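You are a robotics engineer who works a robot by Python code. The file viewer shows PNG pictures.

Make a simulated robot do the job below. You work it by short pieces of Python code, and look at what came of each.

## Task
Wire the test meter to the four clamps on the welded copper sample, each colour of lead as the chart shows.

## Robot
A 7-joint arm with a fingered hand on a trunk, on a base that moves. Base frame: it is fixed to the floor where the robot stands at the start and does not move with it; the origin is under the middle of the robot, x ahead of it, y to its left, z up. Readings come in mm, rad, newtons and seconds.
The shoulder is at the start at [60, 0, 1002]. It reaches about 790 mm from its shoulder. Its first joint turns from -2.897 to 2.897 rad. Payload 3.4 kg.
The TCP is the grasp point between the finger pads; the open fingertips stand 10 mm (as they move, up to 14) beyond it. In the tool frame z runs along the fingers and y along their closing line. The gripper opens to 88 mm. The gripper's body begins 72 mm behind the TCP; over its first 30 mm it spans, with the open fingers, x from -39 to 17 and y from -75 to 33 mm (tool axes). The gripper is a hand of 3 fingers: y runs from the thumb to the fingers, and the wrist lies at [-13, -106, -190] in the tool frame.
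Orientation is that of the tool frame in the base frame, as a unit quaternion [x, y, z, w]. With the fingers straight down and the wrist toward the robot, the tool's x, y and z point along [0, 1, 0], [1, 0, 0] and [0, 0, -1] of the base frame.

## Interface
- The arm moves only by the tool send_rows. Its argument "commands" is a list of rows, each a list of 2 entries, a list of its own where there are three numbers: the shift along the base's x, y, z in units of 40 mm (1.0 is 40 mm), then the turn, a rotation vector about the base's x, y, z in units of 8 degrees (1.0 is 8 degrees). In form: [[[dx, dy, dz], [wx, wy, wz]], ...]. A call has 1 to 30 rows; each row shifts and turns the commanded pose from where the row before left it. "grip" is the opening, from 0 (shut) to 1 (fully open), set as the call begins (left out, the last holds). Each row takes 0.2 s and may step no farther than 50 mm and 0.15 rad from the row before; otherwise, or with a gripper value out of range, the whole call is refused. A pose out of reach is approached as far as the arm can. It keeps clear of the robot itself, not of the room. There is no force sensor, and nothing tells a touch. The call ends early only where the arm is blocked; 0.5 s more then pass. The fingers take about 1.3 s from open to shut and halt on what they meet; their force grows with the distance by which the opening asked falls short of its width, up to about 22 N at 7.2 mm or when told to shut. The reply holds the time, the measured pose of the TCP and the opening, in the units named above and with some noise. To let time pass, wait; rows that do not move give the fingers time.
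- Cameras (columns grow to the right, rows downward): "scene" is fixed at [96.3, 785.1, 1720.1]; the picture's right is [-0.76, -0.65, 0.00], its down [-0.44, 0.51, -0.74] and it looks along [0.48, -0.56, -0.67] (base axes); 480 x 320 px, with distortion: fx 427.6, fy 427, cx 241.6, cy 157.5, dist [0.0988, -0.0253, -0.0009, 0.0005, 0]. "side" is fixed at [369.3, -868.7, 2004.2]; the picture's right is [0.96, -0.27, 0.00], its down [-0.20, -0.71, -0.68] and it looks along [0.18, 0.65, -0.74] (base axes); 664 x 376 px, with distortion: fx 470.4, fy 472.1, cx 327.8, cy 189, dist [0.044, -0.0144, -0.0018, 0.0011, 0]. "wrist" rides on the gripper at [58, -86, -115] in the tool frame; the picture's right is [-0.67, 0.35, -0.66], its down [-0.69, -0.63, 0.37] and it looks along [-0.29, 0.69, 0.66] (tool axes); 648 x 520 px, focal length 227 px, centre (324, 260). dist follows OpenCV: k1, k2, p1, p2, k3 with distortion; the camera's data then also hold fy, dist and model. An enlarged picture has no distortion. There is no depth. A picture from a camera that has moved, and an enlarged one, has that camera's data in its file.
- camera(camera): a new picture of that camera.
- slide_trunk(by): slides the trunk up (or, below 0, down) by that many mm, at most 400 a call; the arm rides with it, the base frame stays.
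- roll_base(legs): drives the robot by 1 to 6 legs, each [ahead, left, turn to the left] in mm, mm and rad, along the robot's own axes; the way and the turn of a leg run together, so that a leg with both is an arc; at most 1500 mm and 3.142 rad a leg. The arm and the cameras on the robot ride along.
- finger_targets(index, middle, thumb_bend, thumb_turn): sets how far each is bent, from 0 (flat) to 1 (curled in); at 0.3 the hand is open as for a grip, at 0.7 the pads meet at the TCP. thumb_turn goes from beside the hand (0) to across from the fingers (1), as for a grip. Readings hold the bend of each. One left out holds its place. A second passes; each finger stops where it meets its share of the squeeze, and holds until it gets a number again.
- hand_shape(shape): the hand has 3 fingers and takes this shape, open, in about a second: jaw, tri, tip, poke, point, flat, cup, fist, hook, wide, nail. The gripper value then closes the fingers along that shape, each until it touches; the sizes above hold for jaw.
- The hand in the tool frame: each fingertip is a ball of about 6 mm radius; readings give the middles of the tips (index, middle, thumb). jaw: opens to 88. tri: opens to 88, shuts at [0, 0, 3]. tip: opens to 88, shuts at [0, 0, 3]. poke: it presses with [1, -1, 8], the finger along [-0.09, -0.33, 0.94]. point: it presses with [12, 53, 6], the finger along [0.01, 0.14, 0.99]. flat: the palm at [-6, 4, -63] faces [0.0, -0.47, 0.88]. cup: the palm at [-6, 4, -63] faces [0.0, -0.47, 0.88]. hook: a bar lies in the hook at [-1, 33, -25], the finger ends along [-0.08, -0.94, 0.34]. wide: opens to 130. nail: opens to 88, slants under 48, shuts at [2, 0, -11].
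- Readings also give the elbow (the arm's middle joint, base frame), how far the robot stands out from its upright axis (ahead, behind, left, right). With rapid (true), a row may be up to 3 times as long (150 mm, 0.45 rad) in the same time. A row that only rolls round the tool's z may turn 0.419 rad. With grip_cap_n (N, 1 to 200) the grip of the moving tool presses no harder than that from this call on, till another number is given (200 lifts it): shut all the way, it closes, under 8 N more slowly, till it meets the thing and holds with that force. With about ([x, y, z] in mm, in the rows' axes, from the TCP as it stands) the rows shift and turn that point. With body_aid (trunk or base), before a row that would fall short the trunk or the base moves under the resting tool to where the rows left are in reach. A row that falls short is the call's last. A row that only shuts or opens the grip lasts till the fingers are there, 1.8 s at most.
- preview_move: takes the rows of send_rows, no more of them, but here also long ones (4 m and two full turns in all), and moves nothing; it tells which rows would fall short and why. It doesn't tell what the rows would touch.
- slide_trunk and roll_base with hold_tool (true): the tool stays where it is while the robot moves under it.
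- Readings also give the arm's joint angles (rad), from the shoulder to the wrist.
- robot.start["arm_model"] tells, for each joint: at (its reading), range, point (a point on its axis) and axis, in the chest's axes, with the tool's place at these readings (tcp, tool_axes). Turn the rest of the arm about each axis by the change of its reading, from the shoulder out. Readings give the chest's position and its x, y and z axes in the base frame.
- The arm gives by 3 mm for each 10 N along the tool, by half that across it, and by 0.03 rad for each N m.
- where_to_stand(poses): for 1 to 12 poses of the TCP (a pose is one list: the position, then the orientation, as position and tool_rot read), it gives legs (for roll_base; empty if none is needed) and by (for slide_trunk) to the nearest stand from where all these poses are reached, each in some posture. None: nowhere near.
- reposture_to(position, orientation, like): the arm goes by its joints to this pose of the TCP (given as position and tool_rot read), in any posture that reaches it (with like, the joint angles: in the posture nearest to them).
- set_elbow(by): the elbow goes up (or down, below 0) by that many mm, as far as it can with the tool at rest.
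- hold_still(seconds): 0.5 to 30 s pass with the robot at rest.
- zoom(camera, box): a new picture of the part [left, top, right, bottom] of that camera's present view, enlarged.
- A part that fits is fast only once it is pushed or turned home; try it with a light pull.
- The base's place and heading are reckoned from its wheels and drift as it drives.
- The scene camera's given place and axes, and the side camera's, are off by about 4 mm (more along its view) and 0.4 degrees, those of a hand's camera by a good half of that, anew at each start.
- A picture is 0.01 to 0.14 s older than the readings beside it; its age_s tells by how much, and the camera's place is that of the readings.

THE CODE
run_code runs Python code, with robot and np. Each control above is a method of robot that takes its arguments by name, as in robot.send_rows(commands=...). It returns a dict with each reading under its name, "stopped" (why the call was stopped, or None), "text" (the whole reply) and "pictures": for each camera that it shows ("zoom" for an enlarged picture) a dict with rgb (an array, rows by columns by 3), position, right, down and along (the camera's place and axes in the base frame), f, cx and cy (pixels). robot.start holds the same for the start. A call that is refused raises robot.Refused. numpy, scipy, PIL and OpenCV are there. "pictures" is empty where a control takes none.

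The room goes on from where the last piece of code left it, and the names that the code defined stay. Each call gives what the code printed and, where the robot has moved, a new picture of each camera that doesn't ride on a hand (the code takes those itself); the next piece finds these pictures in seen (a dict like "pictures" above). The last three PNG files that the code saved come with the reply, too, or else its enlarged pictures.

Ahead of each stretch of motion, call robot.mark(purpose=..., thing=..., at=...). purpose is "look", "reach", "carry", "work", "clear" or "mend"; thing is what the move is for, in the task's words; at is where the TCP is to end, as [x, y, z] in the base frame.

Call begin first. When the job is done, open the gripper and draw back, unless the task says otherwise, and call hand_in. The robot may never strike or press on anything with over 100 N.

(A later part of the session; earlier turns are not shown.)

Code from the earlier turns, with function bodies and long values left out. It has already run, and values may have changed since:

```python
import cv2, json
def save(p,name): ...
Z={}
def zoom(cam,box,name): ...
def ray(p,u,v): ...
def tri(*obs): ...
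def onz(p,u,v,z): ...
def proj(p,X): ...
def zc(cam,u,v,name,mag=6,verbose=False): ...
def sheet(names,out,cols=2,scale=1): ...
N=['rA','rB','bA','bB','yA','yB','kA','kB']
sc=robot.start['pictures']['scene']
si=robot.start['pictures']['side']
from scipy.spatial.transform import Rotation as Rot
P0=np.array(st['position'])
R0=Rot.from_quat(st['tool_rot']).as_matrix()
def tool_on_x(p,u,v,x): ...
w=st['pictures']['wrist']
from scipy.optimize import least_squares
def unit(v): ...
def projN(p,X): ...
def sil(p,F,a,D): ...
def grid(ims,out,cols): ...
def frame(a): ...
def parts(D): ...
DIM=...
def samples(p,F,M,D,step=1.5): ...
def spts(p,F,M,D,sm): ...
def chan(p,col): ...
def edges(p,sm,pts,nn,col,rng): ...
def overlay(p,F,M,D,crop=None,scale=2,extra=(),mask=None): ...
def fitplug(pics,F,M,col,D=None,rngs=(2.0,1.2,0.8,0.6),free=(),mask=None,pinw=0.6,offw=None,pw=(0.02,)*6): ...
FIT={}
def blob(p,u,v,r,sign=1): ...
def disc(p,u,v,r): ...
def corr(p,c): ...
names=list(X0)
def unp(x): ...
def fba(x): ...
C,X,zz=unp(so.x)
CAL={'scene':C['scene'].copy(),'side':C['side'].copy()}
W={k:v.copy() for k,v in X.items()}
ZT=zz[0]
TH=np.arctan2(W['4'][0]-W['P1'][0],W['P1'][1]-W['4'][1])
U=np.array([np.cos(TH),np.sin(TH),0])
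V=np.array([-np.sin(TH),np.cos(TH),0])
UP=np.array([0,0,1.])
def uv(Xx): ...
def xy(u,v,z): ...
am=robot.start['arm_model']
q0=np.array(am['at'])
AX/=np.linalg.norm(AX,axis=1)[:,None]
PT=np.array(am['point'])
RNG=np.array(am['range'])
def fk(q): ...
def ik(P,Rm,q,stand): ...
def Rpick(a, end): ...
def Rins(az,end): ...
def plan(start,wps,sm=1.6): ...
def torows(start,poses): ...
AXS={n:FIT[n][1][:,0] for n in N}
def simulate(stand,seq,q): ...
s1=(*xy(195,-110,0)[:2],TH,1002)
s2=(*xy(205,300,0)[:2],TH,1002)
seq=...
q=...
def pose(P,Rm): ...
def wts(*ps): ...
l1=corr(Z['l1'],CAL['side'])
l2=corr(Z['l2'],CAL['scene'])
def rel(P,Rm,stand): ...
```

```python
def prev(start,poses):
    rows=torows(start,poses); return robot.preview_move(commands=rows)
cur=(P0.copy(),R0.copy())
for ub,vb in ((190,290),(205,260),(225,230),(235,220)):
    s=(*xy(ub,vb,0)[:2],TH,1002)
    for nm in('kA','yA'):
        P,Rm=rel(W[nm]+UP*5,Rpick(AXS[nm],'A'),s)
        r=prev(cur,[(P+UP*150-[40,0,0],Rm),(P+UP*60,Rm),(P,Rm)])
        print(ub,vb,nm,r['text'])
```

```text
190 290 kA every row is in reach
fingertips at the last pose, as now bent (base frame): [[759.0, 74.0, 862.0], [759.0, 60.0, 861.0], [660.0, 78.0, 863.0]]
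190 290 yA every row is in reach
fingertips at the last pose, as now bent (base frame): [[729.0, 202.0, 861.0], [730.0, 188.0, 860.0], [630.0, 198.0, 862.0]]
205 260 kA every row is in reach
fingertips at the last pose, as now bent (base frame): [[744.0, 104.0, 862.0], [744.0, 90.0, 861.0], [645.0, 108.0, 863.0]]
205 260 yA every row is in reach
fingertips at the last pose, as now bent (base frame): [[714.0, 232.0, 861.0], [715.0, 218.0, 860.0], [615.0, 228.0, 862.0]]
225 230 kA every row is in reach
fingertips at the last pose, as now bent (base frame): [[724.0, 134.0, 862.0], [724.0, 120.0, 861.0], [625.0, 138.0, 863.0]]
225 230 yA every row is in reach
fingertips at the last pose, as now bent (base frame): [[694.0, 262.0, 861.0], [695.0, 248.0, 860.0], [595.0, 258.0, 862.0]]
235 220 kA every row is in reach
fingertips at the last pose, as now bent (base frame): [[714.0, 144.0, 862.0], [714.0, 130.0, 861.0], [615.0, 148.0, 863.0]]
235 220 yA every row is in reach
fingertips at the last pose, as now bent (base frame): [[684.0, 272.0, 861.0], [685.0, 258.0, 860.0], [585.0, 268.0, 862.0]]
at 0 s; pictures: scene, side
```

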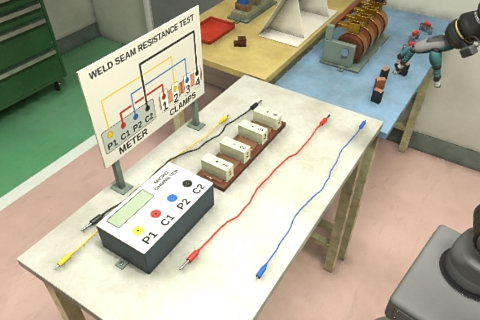

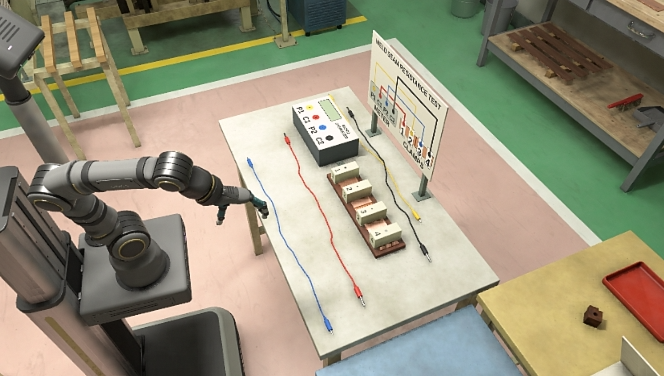

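```python
LAST={}
def upd(r,show=True):
    LAST.clear();LAST.update(r)
    if show: print('stopped',r['stopped'],'t',r['clock'],'pos',r['position'],'uv',uv(np.array(r['position'])).round(1),'w',r['width'],'tips',r['fingertips'],'q',r['joint angles'],'elbow',uv(np.array(r['elbow'])).round(0))
    return r
def meas(): return np.array(LAST['position'],float),Rot.from_quat(LAST['tool_rot']).as_matrix()
d=xy(195,280,0)[:2]-np.array([-0.4,-2.3]); c,s_=np.cos(TH/2),np.sin(TH/2)
al=np.array([[c,s_],[-s_,c]])@d/np.sinc(TH/2/np.pi)
robot.mark(purpose='reach',thing="black lead's plug for the meter",at=list(map(float,W['kA']+UP*5)))
r=upd(robot.roll_base(legs=[[float(al[0]),float(al[1]),float(TH)]])); print(r['text']); print(r['pictures'].keys())
```

```text
stopped None t 2.3 pos [535.5, 192.2, 1170.4] uv [ 556.8  116.9 1170.4] w 87.9 tips [[5.2, 48.7, 1.9], [-8.6, 49.8, 3.6], [-0.2, -50.6, 0.9]] q [-0.319, -0.391, -0.726, 1.616, 0.007, 1.227, -0.449] elbow [ 187.  235. 1251.]
clock: 2.3
position: [535.5, 192.2, 1170.4]
tool_rot: [0.657, 0.754, 0.0, 0.001]
width: 87.9
shape: jaw
bend: [0.3, 0.3, 0.3, 0.97]
fingertips: [[5.2, 48.7, 1.9], [-8.6, 49.8, 3.6], [-0.2, -50.6, 0.9]]
joint angles: [-0.319, -0.391, -0.726, 1.616, 0.007, 1.227, -0.449]
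elbow: [153.2, 258.6, 1250.9]
trunk travel left (down, up): [-475.0, 115.0]
robot x, y, heading: [156.6, 302.7, 0.136]
stands out: [427.0, 272.0, 273.0, 268.0]
chest position: [152.7, 305.2, 1002.9]
chest axes: [[0.9906, 0.1365, 0.0009], [-0.1365, 0.9906, 0.0001], [-0.0009, -0.0003, 1.0]]
dict_keys([])
at 2 s; pictures: scene, side
```

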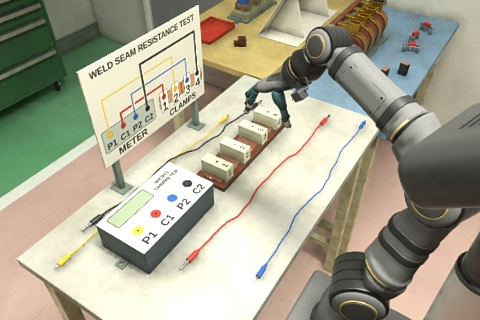

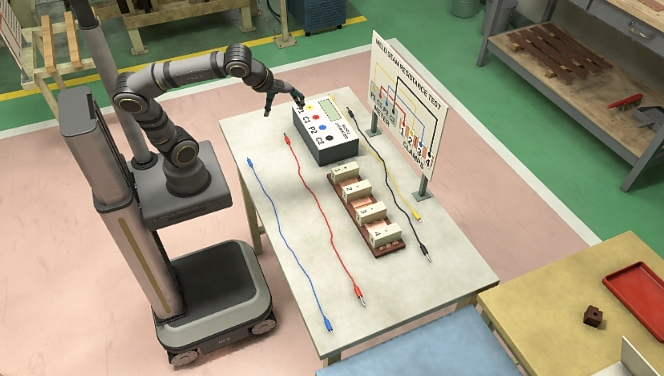

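```python
def wpic():
    return robot.camera(camera='wrist')['pictures']['wrist']
def zat(cam,Xw,mag=6,base=None):
    """zoom centred on a point; Xw in the frame of the base picture"""
    b=base or (corr(robot.start['pictures'][cam],CAL[cam]) if cam!='wrist' else wpic())
    u,v=proj(b,Xw); p=zc(cam,u,v,'_tmp',mag)
    return corr(p,CAL[cam]) if cam!='wrist' else p
def mark_im(p,pts,crop=None,scale=1,ctr=None):
    im=cv2.resize(p['rgb'],None,fx=scale,fy=scale,interpolation=cv2.INTER_CUBIC).copy()
    for (x,y),c in pts: cv2.drawMarker(im,(int(round((x+.5)*scale-.5)),int(round((y+.5)*scale-.5))),c,cv2.MARKER_CROSS,11,1)
    if crop:
        c=(np.array(ctr if ctr is not None else pts[0][0])*scale).astype(int); im=np.pad(im,((crop,crop),(crop,crop),(0,0))); c=np.clip(c,0,[im.shape[1]-2*crop,im.shape[0]-2*crop]); im=im[c[1]:c[1]+2*crop,c[0]:c[0]+2*crop]
    return im
w1=wpic(); save(w1,'A.png'); P_,R_=meas()
print('cam in tool',R_.T@(w1['position']-P_),R_.T@w1['along'])
WZ={};ims=[]
for k in ['P1','C1','P2','C2','1','2','3','4']:
    u,v=proj(w1,W[k])
    if 20<u<628 and 20<v<500:
        p=zat('wrist',W[k],6,w1);WZ[k]=p;ims.append(mark_im(p,[(projN(p,W[k])[0],(0,255,0))],crop=150));print(k,projN(p,W[k])[0])
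grid(ims,'B.png',4)
```

```text
cam in tool [  56.82809254  -85.0560435  -111.19764999] [-0.28567936  0.6946466   0.66034467]
P1 [324.248483   259.88761866]
C1 [323.81379329 259.95956542]
P2 [323.89402785 260.00133742]
C2 [323.78548969 260.02233958]
1 [323.75938065 260.01728988]
2 [323.90220303 259.79007494]
3 [323.85179931 260.22427736]
4 [324.04179805 260.08408552]
at 2 s; pictures: A.png, B.png
```

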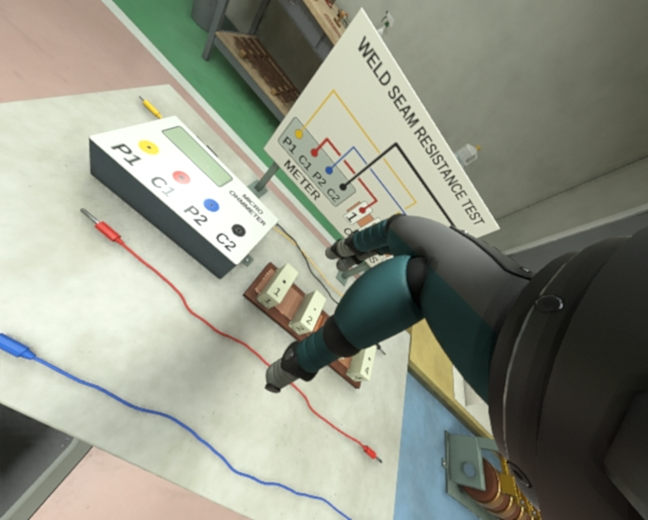

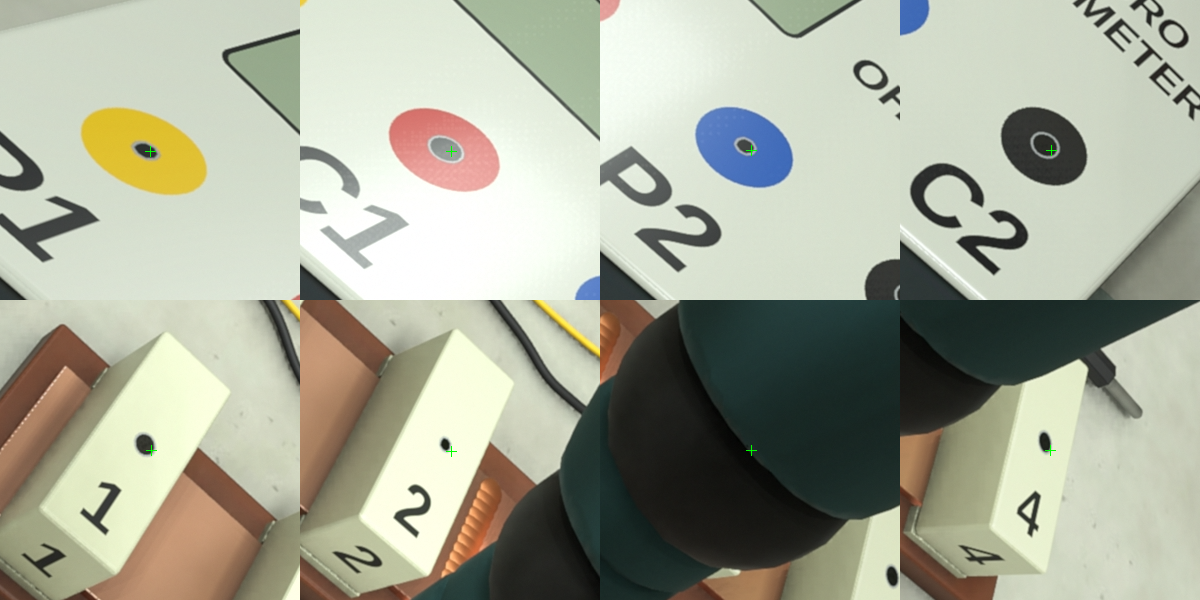

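```python
def pnp(obsl,prior=(5,5,5,.01,.01,.01)):
    def f(x):
        c=x*[1,1,1,.001,.001,.001];r=[]
        for p,Xw,uv_,sg in obsl:
            ppm=p['f']/((Xw-p['position'])@p['along']); r+=list((projN(corr(p,c),Xw)[0]-uv_)/ppm/sg)
        return np.r_[r,c/np.array(prior)]
    so=least_squares(f,np.zeros(6)); return so.x*[1,1,1,.001,.001,.001],so.fun
ol=[]
for k,(u,v) in {'P1':(146,151),'C1':(146,149),'P2':(145,146),'C2':(145,145),'1':(145,143),'2':(145,144),'4':(145,141)}.items():
    p=WZ[k];c=projN(p,W[k])[0].astype(int)-150+[u,v]
    if k[0] not in 'PC': c,_=blob(p,c[0],c[1],22)
    ol.append((p,W[k],c,.2))
for n in('rA','bA'):
    D=DIM['thick' if n[0]=='r' else 'thin'];p=zat('wrist',W[n],4,w1);M=FIT[n][1];F=W[n]+M[:,0]*15
    F2,M2,_,rms,pp,_=fitplug([p],F,M,n[0],rngs=(3,2,1,.6),offw=.02,pw=(5,5,5,1,1,1));ol.append((p,W[n],projN(pp[0],F2-M2[:,0]*15)[0],.3))
c1,res=pnp(ol);print((c1*[1,1,1,1000,1000,1000]).round(1),res.round(1)); print('world shift',corr(w1,c1)['position']-w1['position'],'start',corr(w,C['w0'])['position']-w['position'])
def Rtilt(a,end,tilt=4):
    Rm=Rpick(a,end); ax=np.cross(-UP,unit(np.array(a)*[1,1,0])); return Rot.from_rotvec(ax*np.radians(tilt)).as_matrix()@Rm
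CMD=[*meas()]
def go(wps,grip=None,sm=1.6,cap=None,dry=False,show=True,start=None):
    s=start or tuple(CMD); poses=plan(s,wps,sm); rows=torows(s,poses)
    pv=robot.preview_move(commands=rows[:30])['text']
    if dry or 'every row is in reach' not in pv or len(rows)>30: print(len(rows),'rows;',pv); return None
    kw={}
    if grip is not None: kw['grip']=grip
    if cap is not None: kw['grip_cap_n']=cap
    r=robot.send_rows(commands=rows,**kw); CMD[0],CMD[1]=poses[-1][0].copy(),poses[-1][1].copy(); upd(r,show)
    P,Rm=meas()
    if show: print(len(rows),'rows; meas-cmd',(P-CMD[0]).round(1),(Rot.from_matrix(Rm@CMD[1].T).as_rotvec()*1000).round(0))
    return r
Rg=Rtilt(AXS['kA'],'A')
# plug centre at tool x=+3, z=+5.3
Pg=W['kA']-Rg@np.array([3,0,5.3])
print(uv(Pg))
go([(xy(800,365,1060),Rg,1),(Pg+xy(-8,0,90),Rg,.9),(Pg+UP*25,Rg,.6)],grip=24/88)
```

```text
[ 3.4  2.1 -2.2  0.1 -1.9  2.5] [ 0.2 -0.4 -0.4 -0.1  0.2  0.7 -0.6  0.5  0.3 -0.7 -0.1 -0.6 -0.1  0.4
  1.4 -0.8 -0.5  1.   0.7  0.4 -0.4  0.  -0.2  0.2]
world shift [-1.27571492 -3.31508804  2.92497969] start [-0.53312408  0.1726103   1.55349076]
[898.57969424 361.69994485 863.81446005]
stopped None t 6.4 pos [840.4, 480.7, 888.1] uv [898.4 360.9 888.1] w 23.3 tips [[4.9, 18.0, 4.1], [-8.5, 18.7, 3.0], [-0.5, -19.4, 1.4]] q [-0.26, 0.976, -0.316, 0.873, 0.262, 0.682, 0.129] elbow [ 484.  330. 1124.]
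16 rows; meas-cmd [-0.1 -0.8 -0.7] [ 4.  4. -1.]
at 6 s; pictures: scene, side, 082_zoom.png, 083_zoom.png
```

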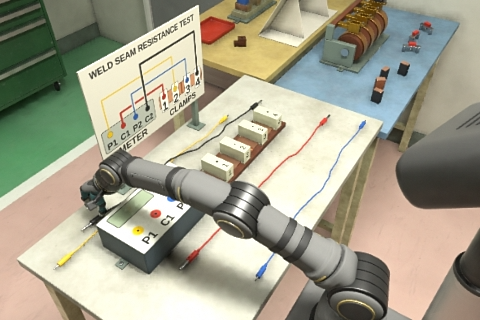

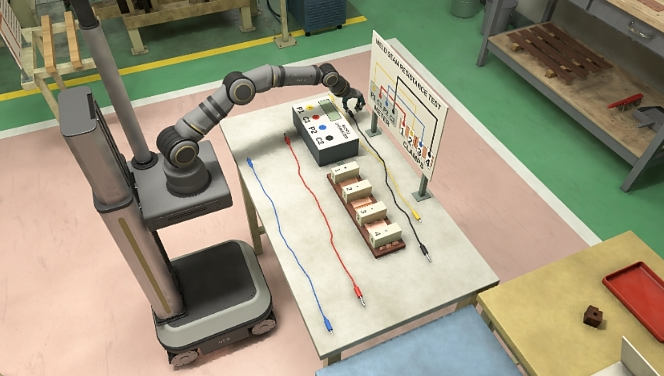

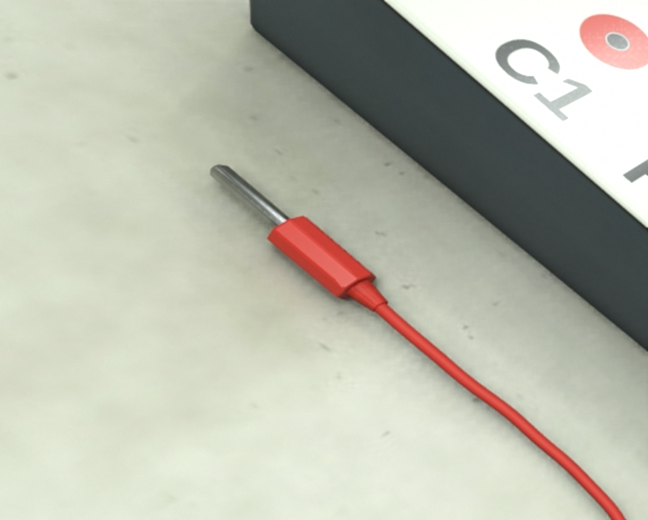

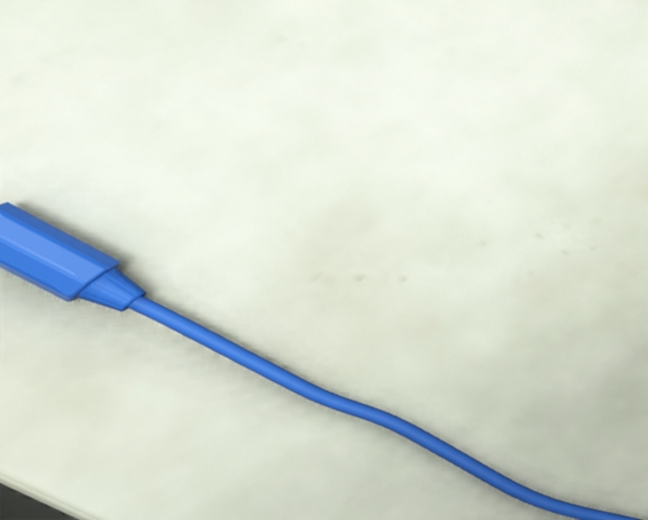

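```python
def tipsW(off=np.zeros(3)):
    P,Rm=meas(); return np.array([P+off+Rm@np.array(t) for t in LAST['fingertips']])
def circ(im,p,Xw,r,scale=1,c=(255,0,255)):
    # sphere outline
    v=unit(Xw-p['position']); _,e1,e2=frame(v); ph=np.linspace(0,2*np.pi,24,endpoint=False)
    for x,y in projN(p,Xw+r*(np.outer(np.cos(ph),e1)+np.outer(np.sin(ph),e2))): cv2.circle(im,(int(((x+.5)*scale-.5)*8),int(((y+.5)*scale-.5)*8)),7,c,-1,cv2.LINE_AA,3)
    return im
def views(Xw,mags=(8,10,4),off=np.zeros(3)):
    wp=wpic(); return [zat('scene',Xw,mags[0]),zat('side',Xw,mags[1]),zat('wrist',Xw-off,mags[2],wp)]
ps=views(W['kA']+UP*12)
ims=[]
for p in ps:
    im=overlay(p,W['kA']+AXS['kA']*15,FIT['kA'][1],DIM['thick'],scale=1.5)
    for t in tipsW(): circ(im,p,t,6,1.5)
    ims.append(im)
grid(ims,'A.png',2)
P_,R_=meas();print('cam in tool',R_.T@(ps[2]['position']-P_),R_.T@ps[2]['along'])
```

```text
cam in tool [  57.68784522  -83.90904997 -113.14054908] [-0.28703174  0.69247118  0.66182213]
at 6 s; pictures: A.png
```

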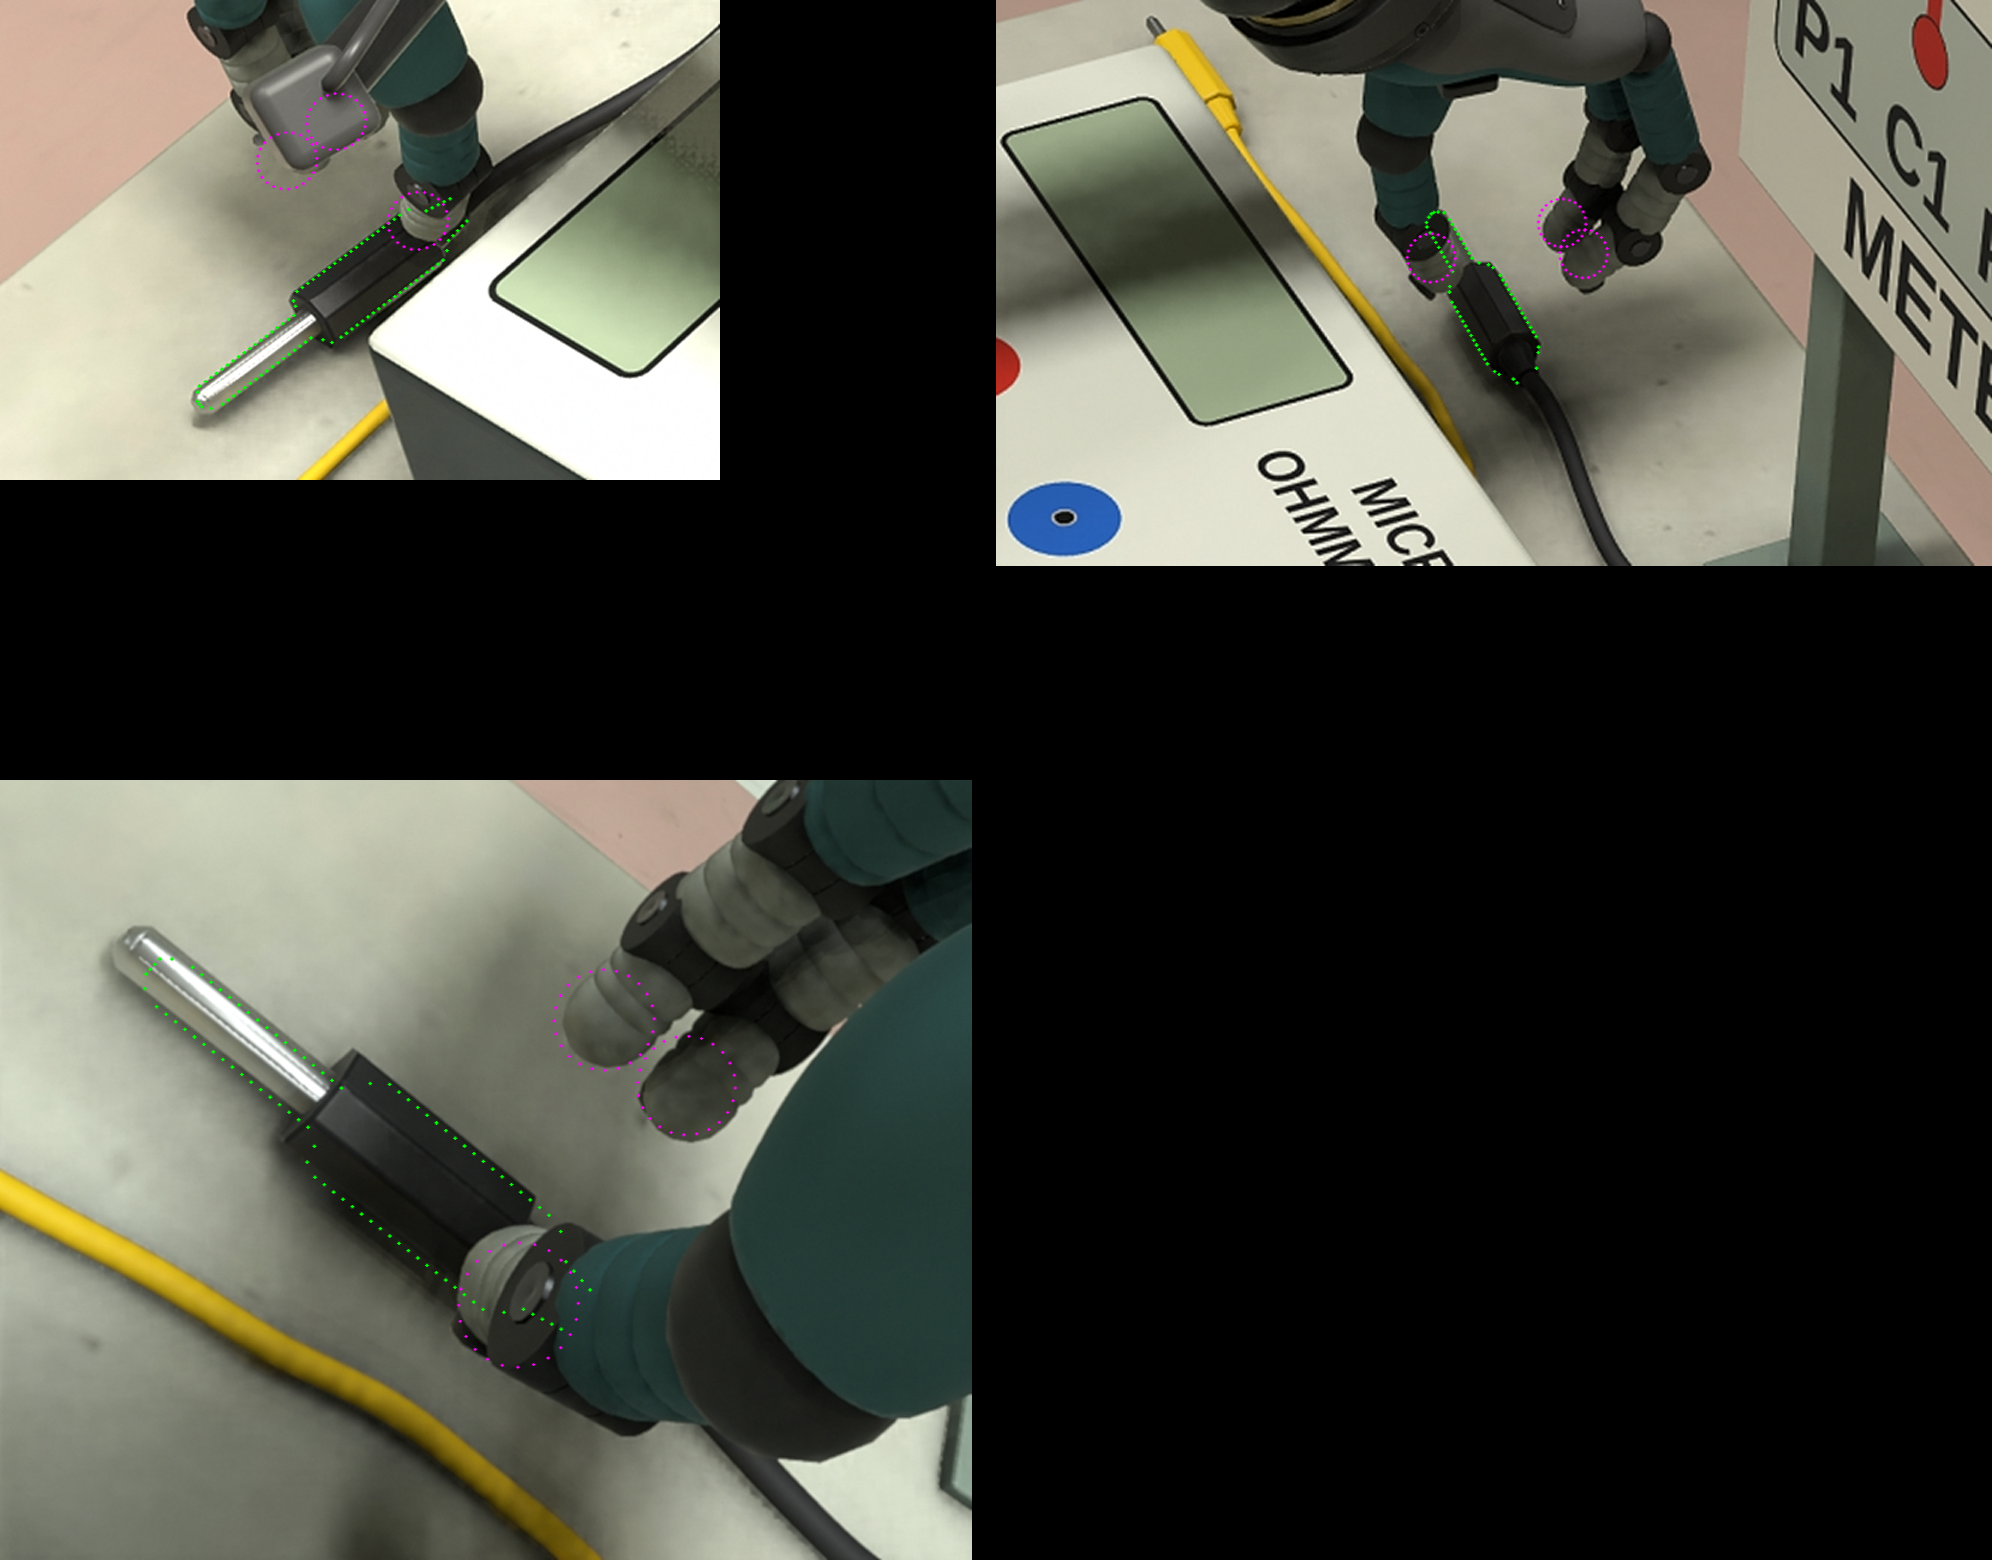

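```python
F0=W['kA']+AXS['kA']*15;M=FIT['kA'][1]
pw_=dict(ps[2]);pw_['cx']+=-32/1.5;pw_['cy']+=-30/1.5
def mk(p,Xs):
    q=projN(p,Xs); return (~((q[:,0]>295)&(q[:,1]>290))).astype(float)
F2,M2,_,rms,pp,tot=fitplug([pw_],F0,M,'k',rngs=(1.5,1,.6),offw=.01,pw=(.05,.05,.05,.3,.3,.3),mask=mk)
print(F2-F0,M2[:,0],M[:,0],rms)
grid([overlay(pp[0],F2,M2,DIM['thick'],scale=1.2)],'A.png',1)
uvw=projN(pp[0],[F2-M2[:,0]*15,F2+M2[:,0]*25])
tw=tipsW()
sid=np.array([[1564,228],[1582,262],[1436,267]],float);sid[:,0]-=996;sid/=1.5
def f(o):
    r=list(((projN(ps[2],np.array([W['kA'],F0+M[:,0]*25])-o)-uvw)/5/.5).ravel())
    r+=list(((projN(ps[1],tw+o)-sid)/2.6/.8).ravel())
    r+=list((projN(ps[0],tw[2]+o)[0]-np.array([428,218])/1.5)/3/1.5)
    return np.r_[r,(o-[-1,-3,1])/4]
so=least_squares(f,np.zeros(3));print(so.x,uv(so.x),so.fun.round(1))
```

```text
[-1.48782784  1.58596232  1.97114615] [-0.04834618  0.99882171  0.00422382] [-0.05063509  0.99871078  0.0035859 ] 0.06536298241582626
[-0.83950265 -4.38444041  0.68501172] [-1.43285515 -4.22788464  0.68501172] [-0.2 -0.   0.7  0.8 -0.1  1.   1.1 -0.  -1.1 -0.2  1.3 -1.5  0.  -0.3
 -0.1]
at 6 s; pictures: A.png
```

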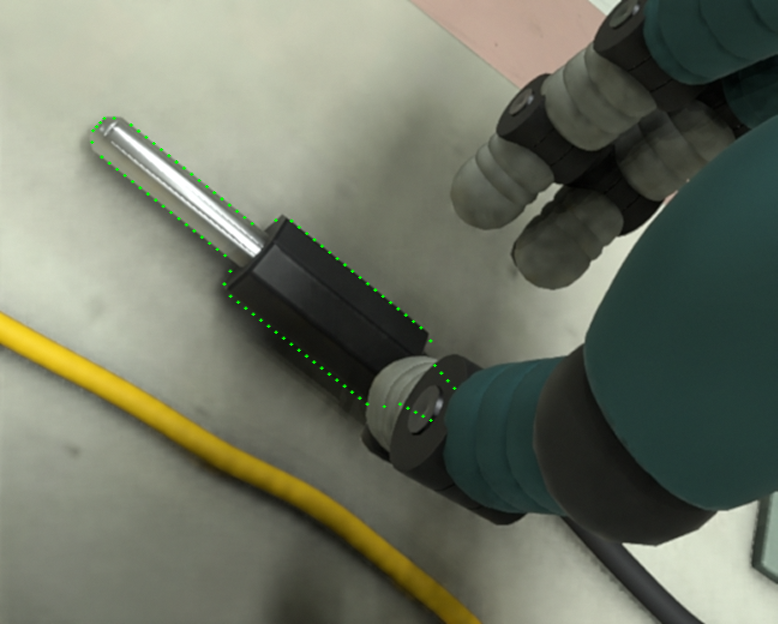

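```python
OFF=np.array([-0.8,-4.4,0.7])
Rm_=np.array(am['tool_axes']).T; WR=Rm_.T@(PT[5]-np.array(am['tcp'])); FA=Rm_.T@AX[6]; print(WR,FA)
def ringpts(s,r,n=60):
    _,e1,e2=frame(FA); ph=np.linspace(0,2*np.pi,n,endpoint=False); return WR+FA*s+r*(np.outer(np.cos(ph),e1)+np.outer(np.sin(ph),e2))
def draw(im,p,Xs,scale,c):
    for x,y in projN(p,Xs): cv2.circle(im,(int(((x+.5)*scale-.5)*8),int(((y+.5)*scale-.5)*8)),8,c,-1,cv2.LINE_AA,3)
P_,R_=meas();pn=zat('side',P_+R_@np.array([0,-50,-100]),8)
ims=[]
for p,P,Rm in [(corr(Z['h1'],CAL['side']),P0,R0),(corr(Z['h2'],CAL['scene']),P0,R0),(pn,P_+OFF,R_)]:
    im=cv2.resize(p['rgb'],None,fx=1.4,fy=1.4,interpolation=cv2.INTER_CUBIC)
    for s,r,c in[(85,40,(0,255,0)),(100,40,(255,0,255))]: draw(im,p,P+ringpts(s,r)@Rm.T,1.4,c)
    draw(im,p,np.array([xy(824,v,935.9) for v in range(154,416,4)]),1.4,(255,0,0))
    ims.append(im)
grid(ims,'A.png',2)
```

```text
[ -12.72189 -105.85448 -189.81928] [-5.99699298e-05  6.01838636e-01  7.98618196e-01]
at 6 s; pictures: A.png
```

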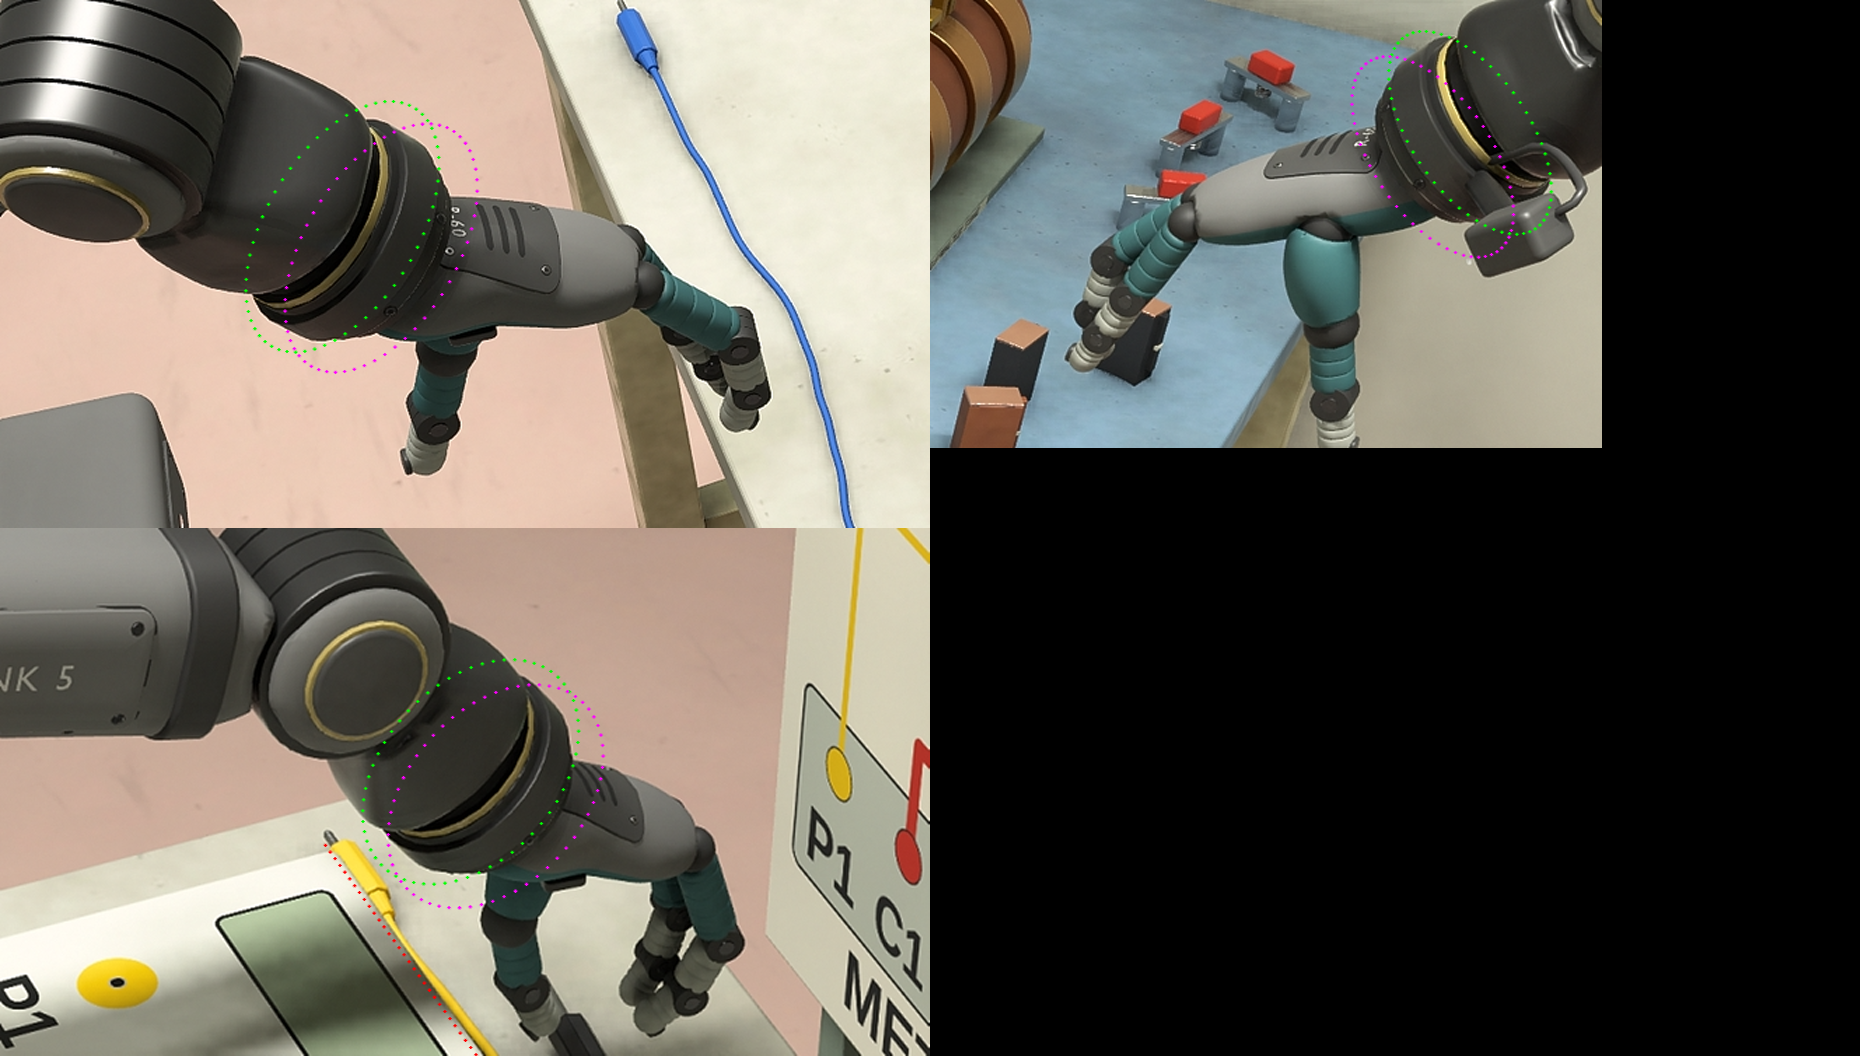

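```python
def Rgrasp(a,end,tilt,roll=-2.5): return Rtilt(a,end,tilt)@Rot.from_euler('x',np.radians(roll)).as_matrix()
Rg=Rgrasp(AXS['kA'],'A',4)
Pg=W['kA']-OFF-Rg@np.array([3,-0.5,3]); Pg[2]=860.3
go([(Pg+UP*12,Rg,.4),(Pg,Rg,.15)],sm=1)
print('tip heights',(tipsW(OFF)[:,2]-ZT).round(1))
def grip(g,cap=None,n=1,show=True):
    kw={} if cap is None else {'grip_cap_n':cap}
    return upd(robot.send_rows(commands=[[[0,0,0],[0,0,0]]]*n,grip=g,**kw),show)
ps=views(W['kA']+UP*5,off=OFF)
ims=[]
for p,o in zip(ps,[0,0,1]):
    im=overlay(p,W['kA']+AXS['kA']*15-OFF*o,FIT['kA'][1],DIM['thick'],scale=1.2)
    for t in tipsW(OFF*(1-o)): circ(im,p,t,6,1.2)
    ims.append(im)
grid(ims[1:],'A.png',2)
```

```text
stopped None t 7.6 pos [843.5, 485.6, 860.0] uv [902.1 365.3 860. ] w 23.3 tips [[4.9, 18.0, 4.1], [-8.5, 18.7, 3.0], [-0.5, -19.4, 1.4]] q [-0.283, 0.986, -0.311, 0.963, 0.262, 0.541, 0.133] elbow [ 478.  336. 1119.]
4 rows; meas-cmd [ 1.9 -0.5 -0.3] [1. 6. 2.]
tip heights [5.5 5.7 6.4]
at 8 s; pictures: scene, side, A.png
```

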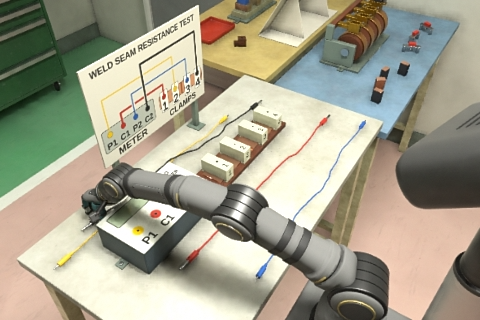

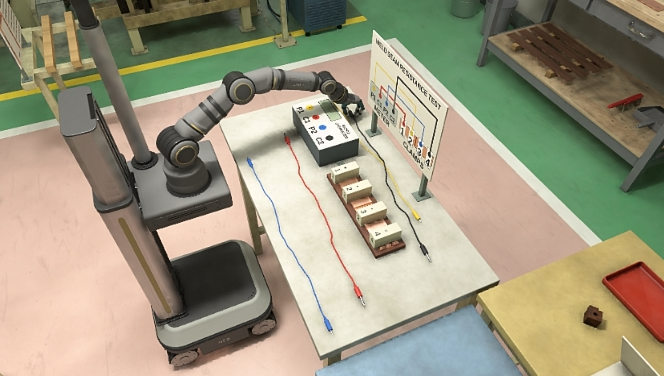

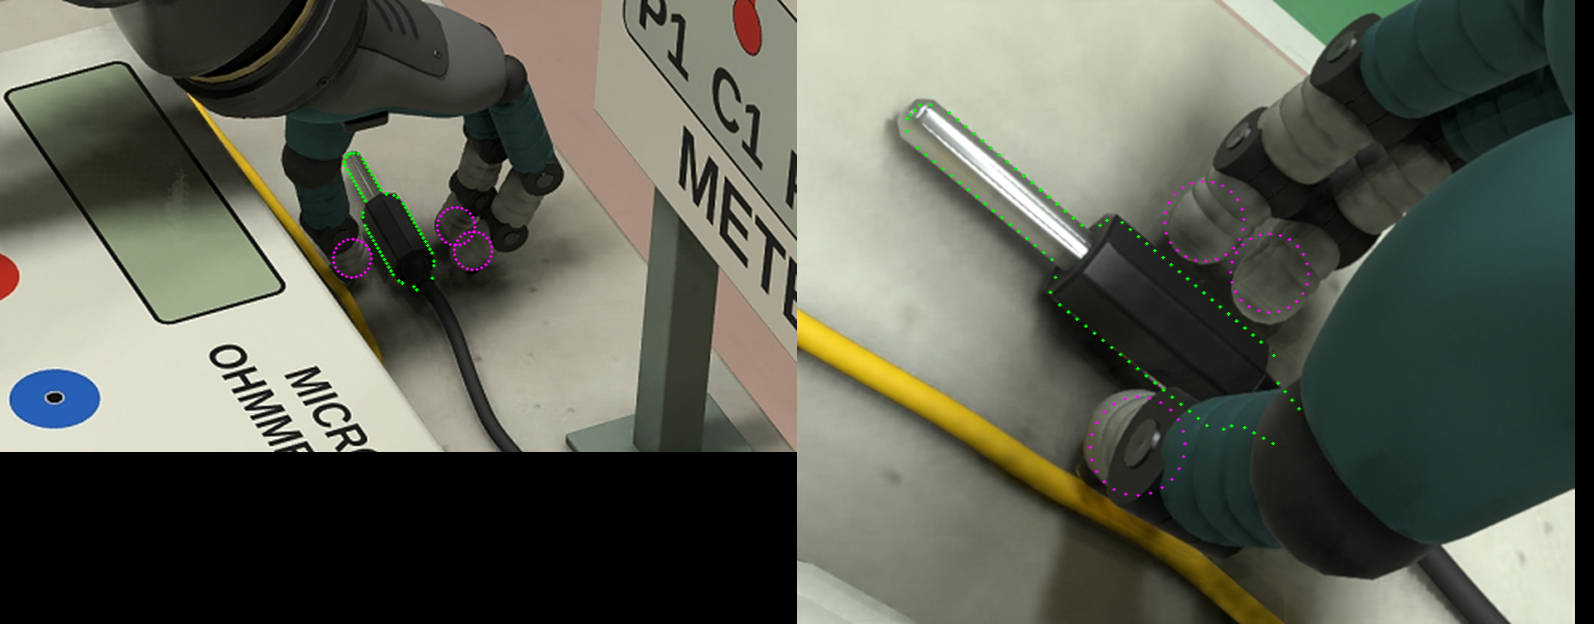

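```python
grip(0.0); print(LAST['bend'])
ps=views(W['kA']+UP*5,off=OFF)
ims=[]
for p,o in zip(ps,[0,0,1]):
    im=overlay(p,W['kA']+AXS['kA']*15-OFF*o,FIT['kA'][1],DIM['thick'],scale=1.2)
    for t in tipsW(OFF*(1-o)): circ(im,p,t,6,1.2)
    ims.append(im)
grid(ims[1:],'A.png',2)
```

```text
stopped None t 8.7 pos [843.3, 485.7, 860.1] uv [901.9 365.5 860.1] w 9.6 tips [[5.4, 8.0, 2.9], [-8.4, 9.3, 2.8], [0.3, -13.6, 2.6]] q [-0.283, 0.984, -0.311, 0.963, 0.262, 0.543, 0.133] elbow [ 478.  336. 1119.]
[0.68, 0.67, 0.64, 1.0]
at 9 s; pictures: scene, side, A.png
```

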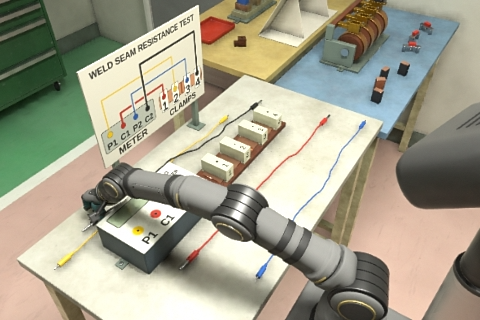

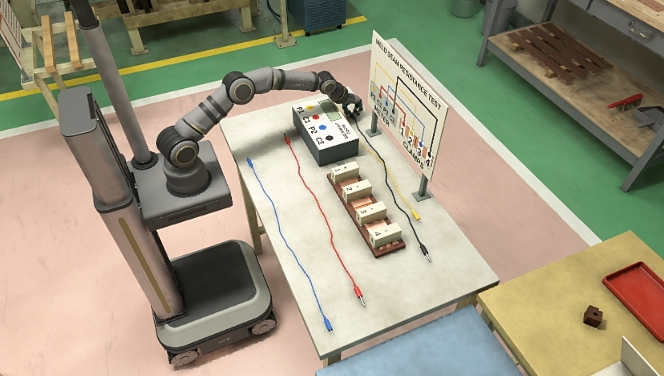

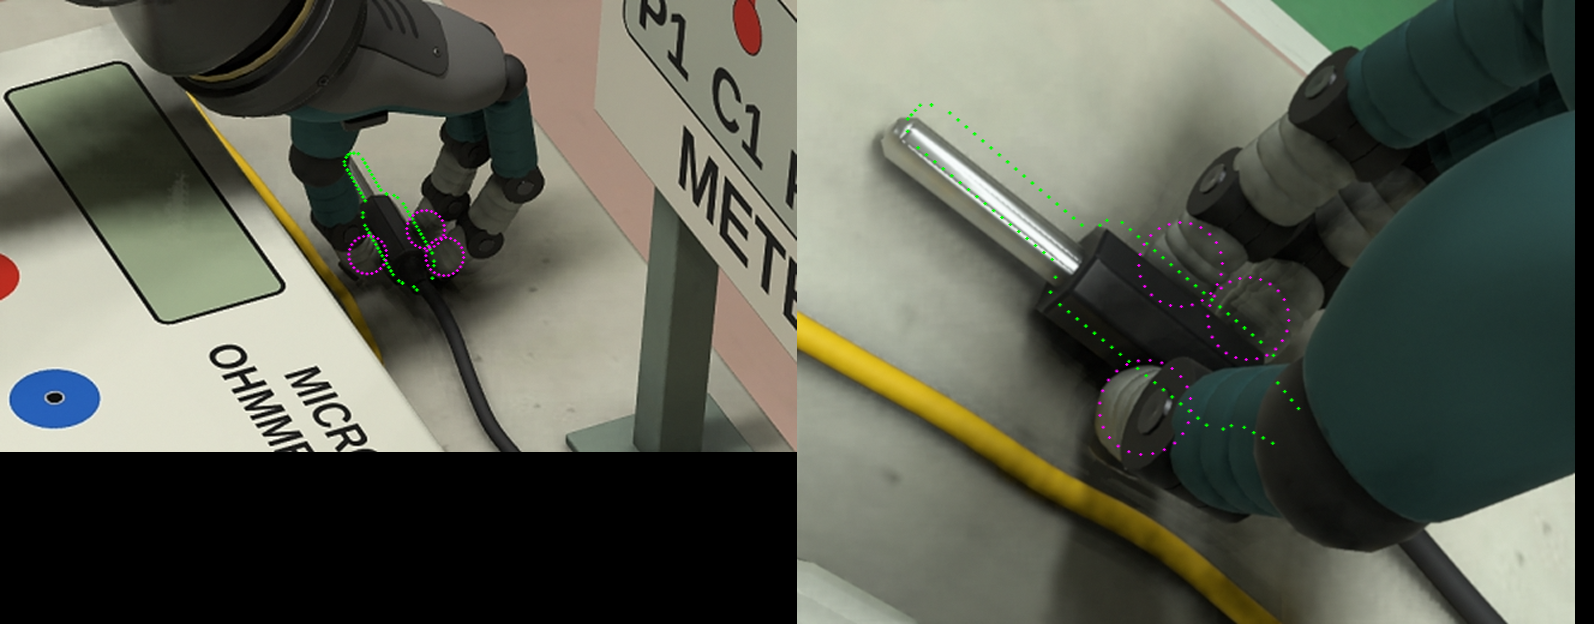

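```python
def caps():
    i,m,t=[np.array(x,float) for x in LAST['fingertips']]
    ch=[[(i,6.3),(i+[1.2,9.5,-10.5],7),(np.array([8,27+(i[1]-8)*.45,-31]),8),(np.array([8,27,-66.]),9),(np.array([0,-45,-105.]),14)],
        [(m,6.3),(m+[-1.5,10,-10.5],7),(np.array([-12,30+(m[1]-9)*.45,-32]),8),(np.array([-14,27,-68.]),9),(np.array([-22,-45,-105.]),14)],
        [(t,6.5),(t+[0.5,-7,-15],8.3),(np.array([3,-24+(t[1]+13)*.35,-42]),10.5),(np.array([4,-22,-58.]),13.5),(np.array([4,-20,-75.]),11)],
        [(WR+FA*75,36),(WR,42)]]
    out=[]
    for c in ch:
        for (a,ra),(b,rb) in zip(c[:-1],c[1:]):
            for s in np.linspace(0,1,int(np.linalg.norm(b-a)/3)+2): out.append(np.r_[a+(b-a)*s,ra+(rb-ra)*s])
    return np.array(out)
def handmask(P,Rm,margin=1.0,cam=True):
    c=caps(); 
    def mask(p,Xs):
        cc=c
        if np.linalg.norm(p['position']-P)>300: cc=np.vstack([c,[58,-93,-122,20]])
        Cw=P+cc[:,:3]@Rm.T; o=np.array(p['position']); d=Xs-o; L=np.linalg.norm(d,axis=1); d=d/L[:,None]
        t=(Cw-o)@d.T; dist=np.sqrt(np.clip(((Cw-o)**2).sum(1)[:,None]-t**2,0,None))
        return (~((dist<cc[:,3:4]+margin)&(t<L[None]+2)&(t>0)).any(0)).astype(float)
    return mask
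P_,R_=meas()
im=cv2.resize(ps[2]['rgb'],None,fx=1.2,fy=1.2); im2=cv2.resize(ps[1]['rgb'],None,fx=1.2,fy=1.2)
for c in caps()[::4]:
    if c[2]>-100: circ(im,ps[2],P_+R_@c[:3],c[3],1.2);circ(im2,ps[1],P_+OFF+R_@c[:3],c[3],1.2)
Fh=W['kA']+AXS['kA']*15-OFF+xy(-2.3,.7,0)
F2,M2,_,rms,pp,tot=fitplug([ps[2]],Fh,FIT['kA'][1],'k',rngs=(1.5,1,.6),pw=(.05,.05,.3,.1,.1,.1),mask=handmask(P_,R_))
print(R_.T@(F2-P_),R_.T@M2[:,0],M2[:,0],rms)
grid([im,im2,overlay(pp[0],F2,M2,DIM['thick'],scale=1.2,mask=handmask(P_,R_))],'A.png',3)
```

```text
[19.34435477 -4.96826754  3.09345362] [ 0.99417271 -0.01616623  0.10657995] [-0.06441377  0.99727091 -0.03607773] 0.050484620603666173
at 9 s; pictures: none, as the robot has not moved
```

View /workdir/runs/start0/A.png

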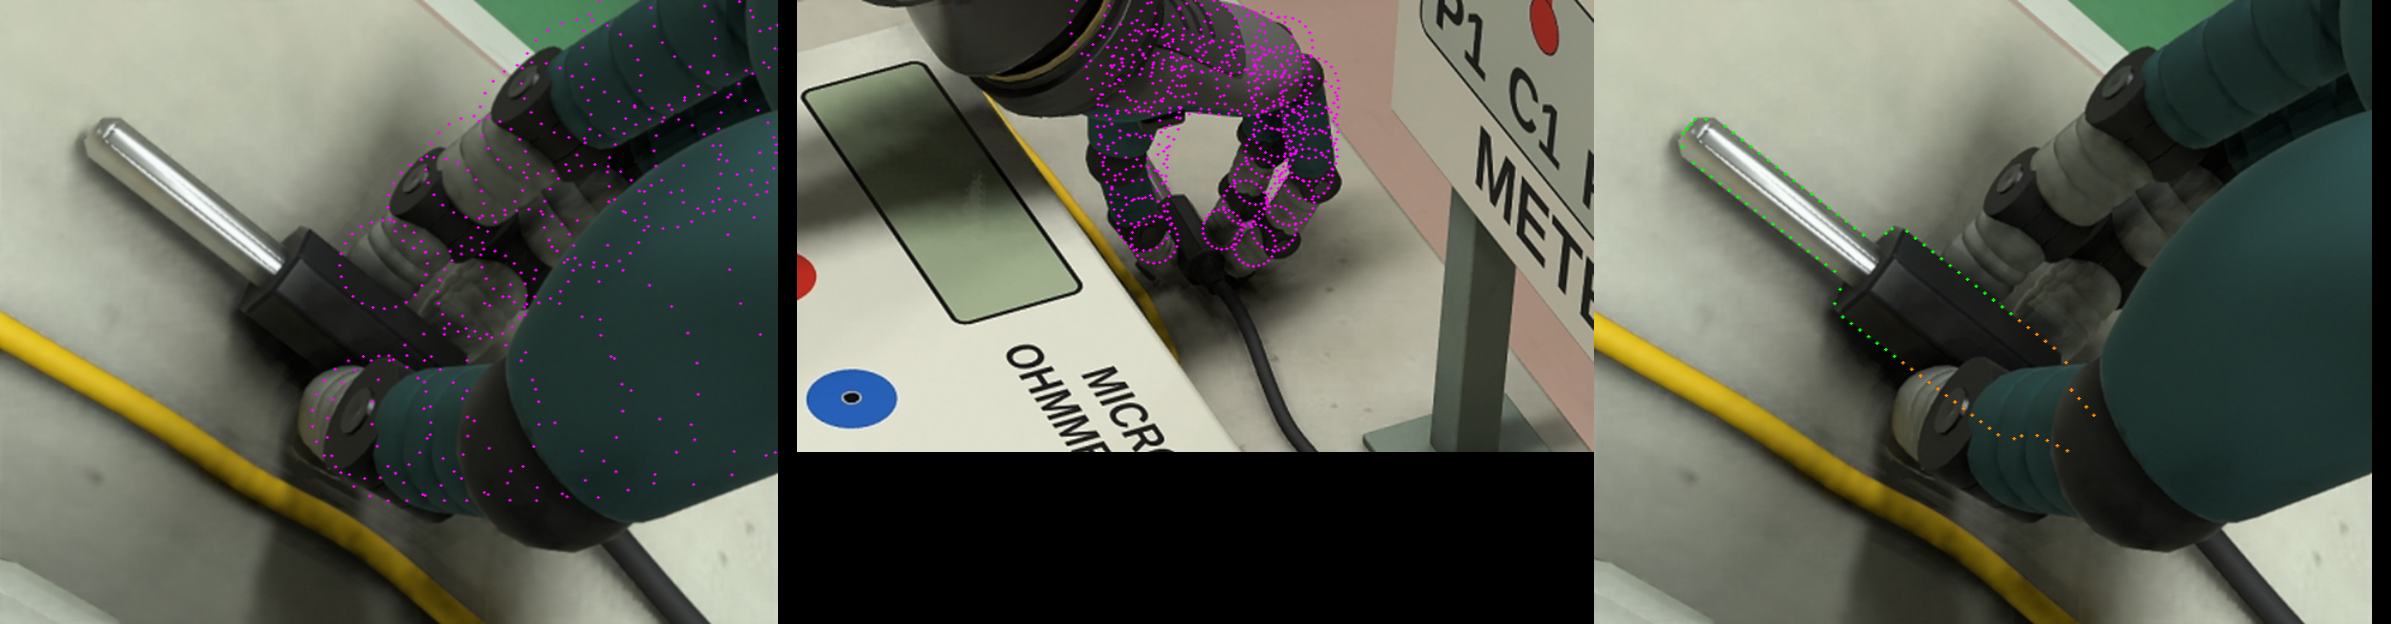

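```python
def align(a,b):
    a,b=unit(a),unit(b);c=np.cross(a,b);n=np.linalg.norm(c)
    return np.eye(3) if n<1e-9 else Rot.from_rotvec(c/n*np.arctan2(n,a@b)).as_matrix()
def inspose(k,az,end,Ft,at,Lp,h):
    Rm=Rins(az,end); Rm=align(Rm@at,-UP)@Rm
    return W[k]-OFF+UP*h-Rm@(Ft+unit(at)*Lp),Rm
def slerp(Ra,Rb,t): return Rot.from_rotvec(Rot.from_matrix(Rb@Ra.T).as_rotvec()*t).as_matrix()@Ra
Ft=np.array([18.8,-3.5,3.5]);at=unit([1,-.03,.07])
Pi,Ri=inspose('C2',-30,'A',Ft,at,29,12); print(uv(Pi))
robot.mark(purpose='carry',thing="black lead's plug to socket C2",at=list(map(float,Pi-UP*41)))
Pg,Rg=CMD
wps=[(Pg+UP*20,Rg,.3),(Pg+xy(-10,0,110),Rg,.8),(xy(790,290,1050),slerp(Rg,Ri,.55),1),(Pi+UP*35,Ri,1),(Pi,Ri,.35)]
# clearance check of the hand against the meter and chart along the path
def clear(poses,c=None):
    c=np.vstack([caps(),[58,-93,-122,22]]) if c is None else c
    boxes={'meter':([679,154,852],[825,416,936]),'chart':([917,-141,958],[928,283,1245]),'table':([426,-456,800],[1000,540,852])}
    for k in '1234': v=uv(W[k])[1]; boxes[k]=([688,v-19,852],[778,v+19,913.6])
    out={}
    for nm,(lo,hi) in boxes.items():
        ds=[]
        for P,Rm in poses:
            Cw=P+OFF+c[:,:3]@Rm.T; q=np.c_[Cw@U,Cw@V,Cw[:,2]]; d=np.linalg.norm(np.maximum(0,np.maximum(lo-q,q-hi)),axis=1)-c[:,3]; ds.append(d.min())
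        if min(ds)<25: out[nm]=np.round(ds).astype(int).tolist() if min(ds)<8 else round(min(ds))
    return out
print(clear(plan(tuple(CMD),wps)), clear([(Pi-UP*41,Ri)]))
go(wps,dry=True)
```

```text
[733.80679367 201.62307734 995.24831824]
{'meter': 19, 'table': [3, 15, 40, 74, 103, 119, 128, 138, 148, 159, 169, 180, 185, 170, 154, 139, 126, 114, 102, 87, 74, 70]} {'meter': [6]}
22 rows; every row is in reach
fingertips at the last pose, as now bent (base frame): [[706.0, 306.0, 990.0], [707.0, 307.0, 1004.0], [697.0, 286.0, 994.0]]
at 9 s; pictures: scene, side
```

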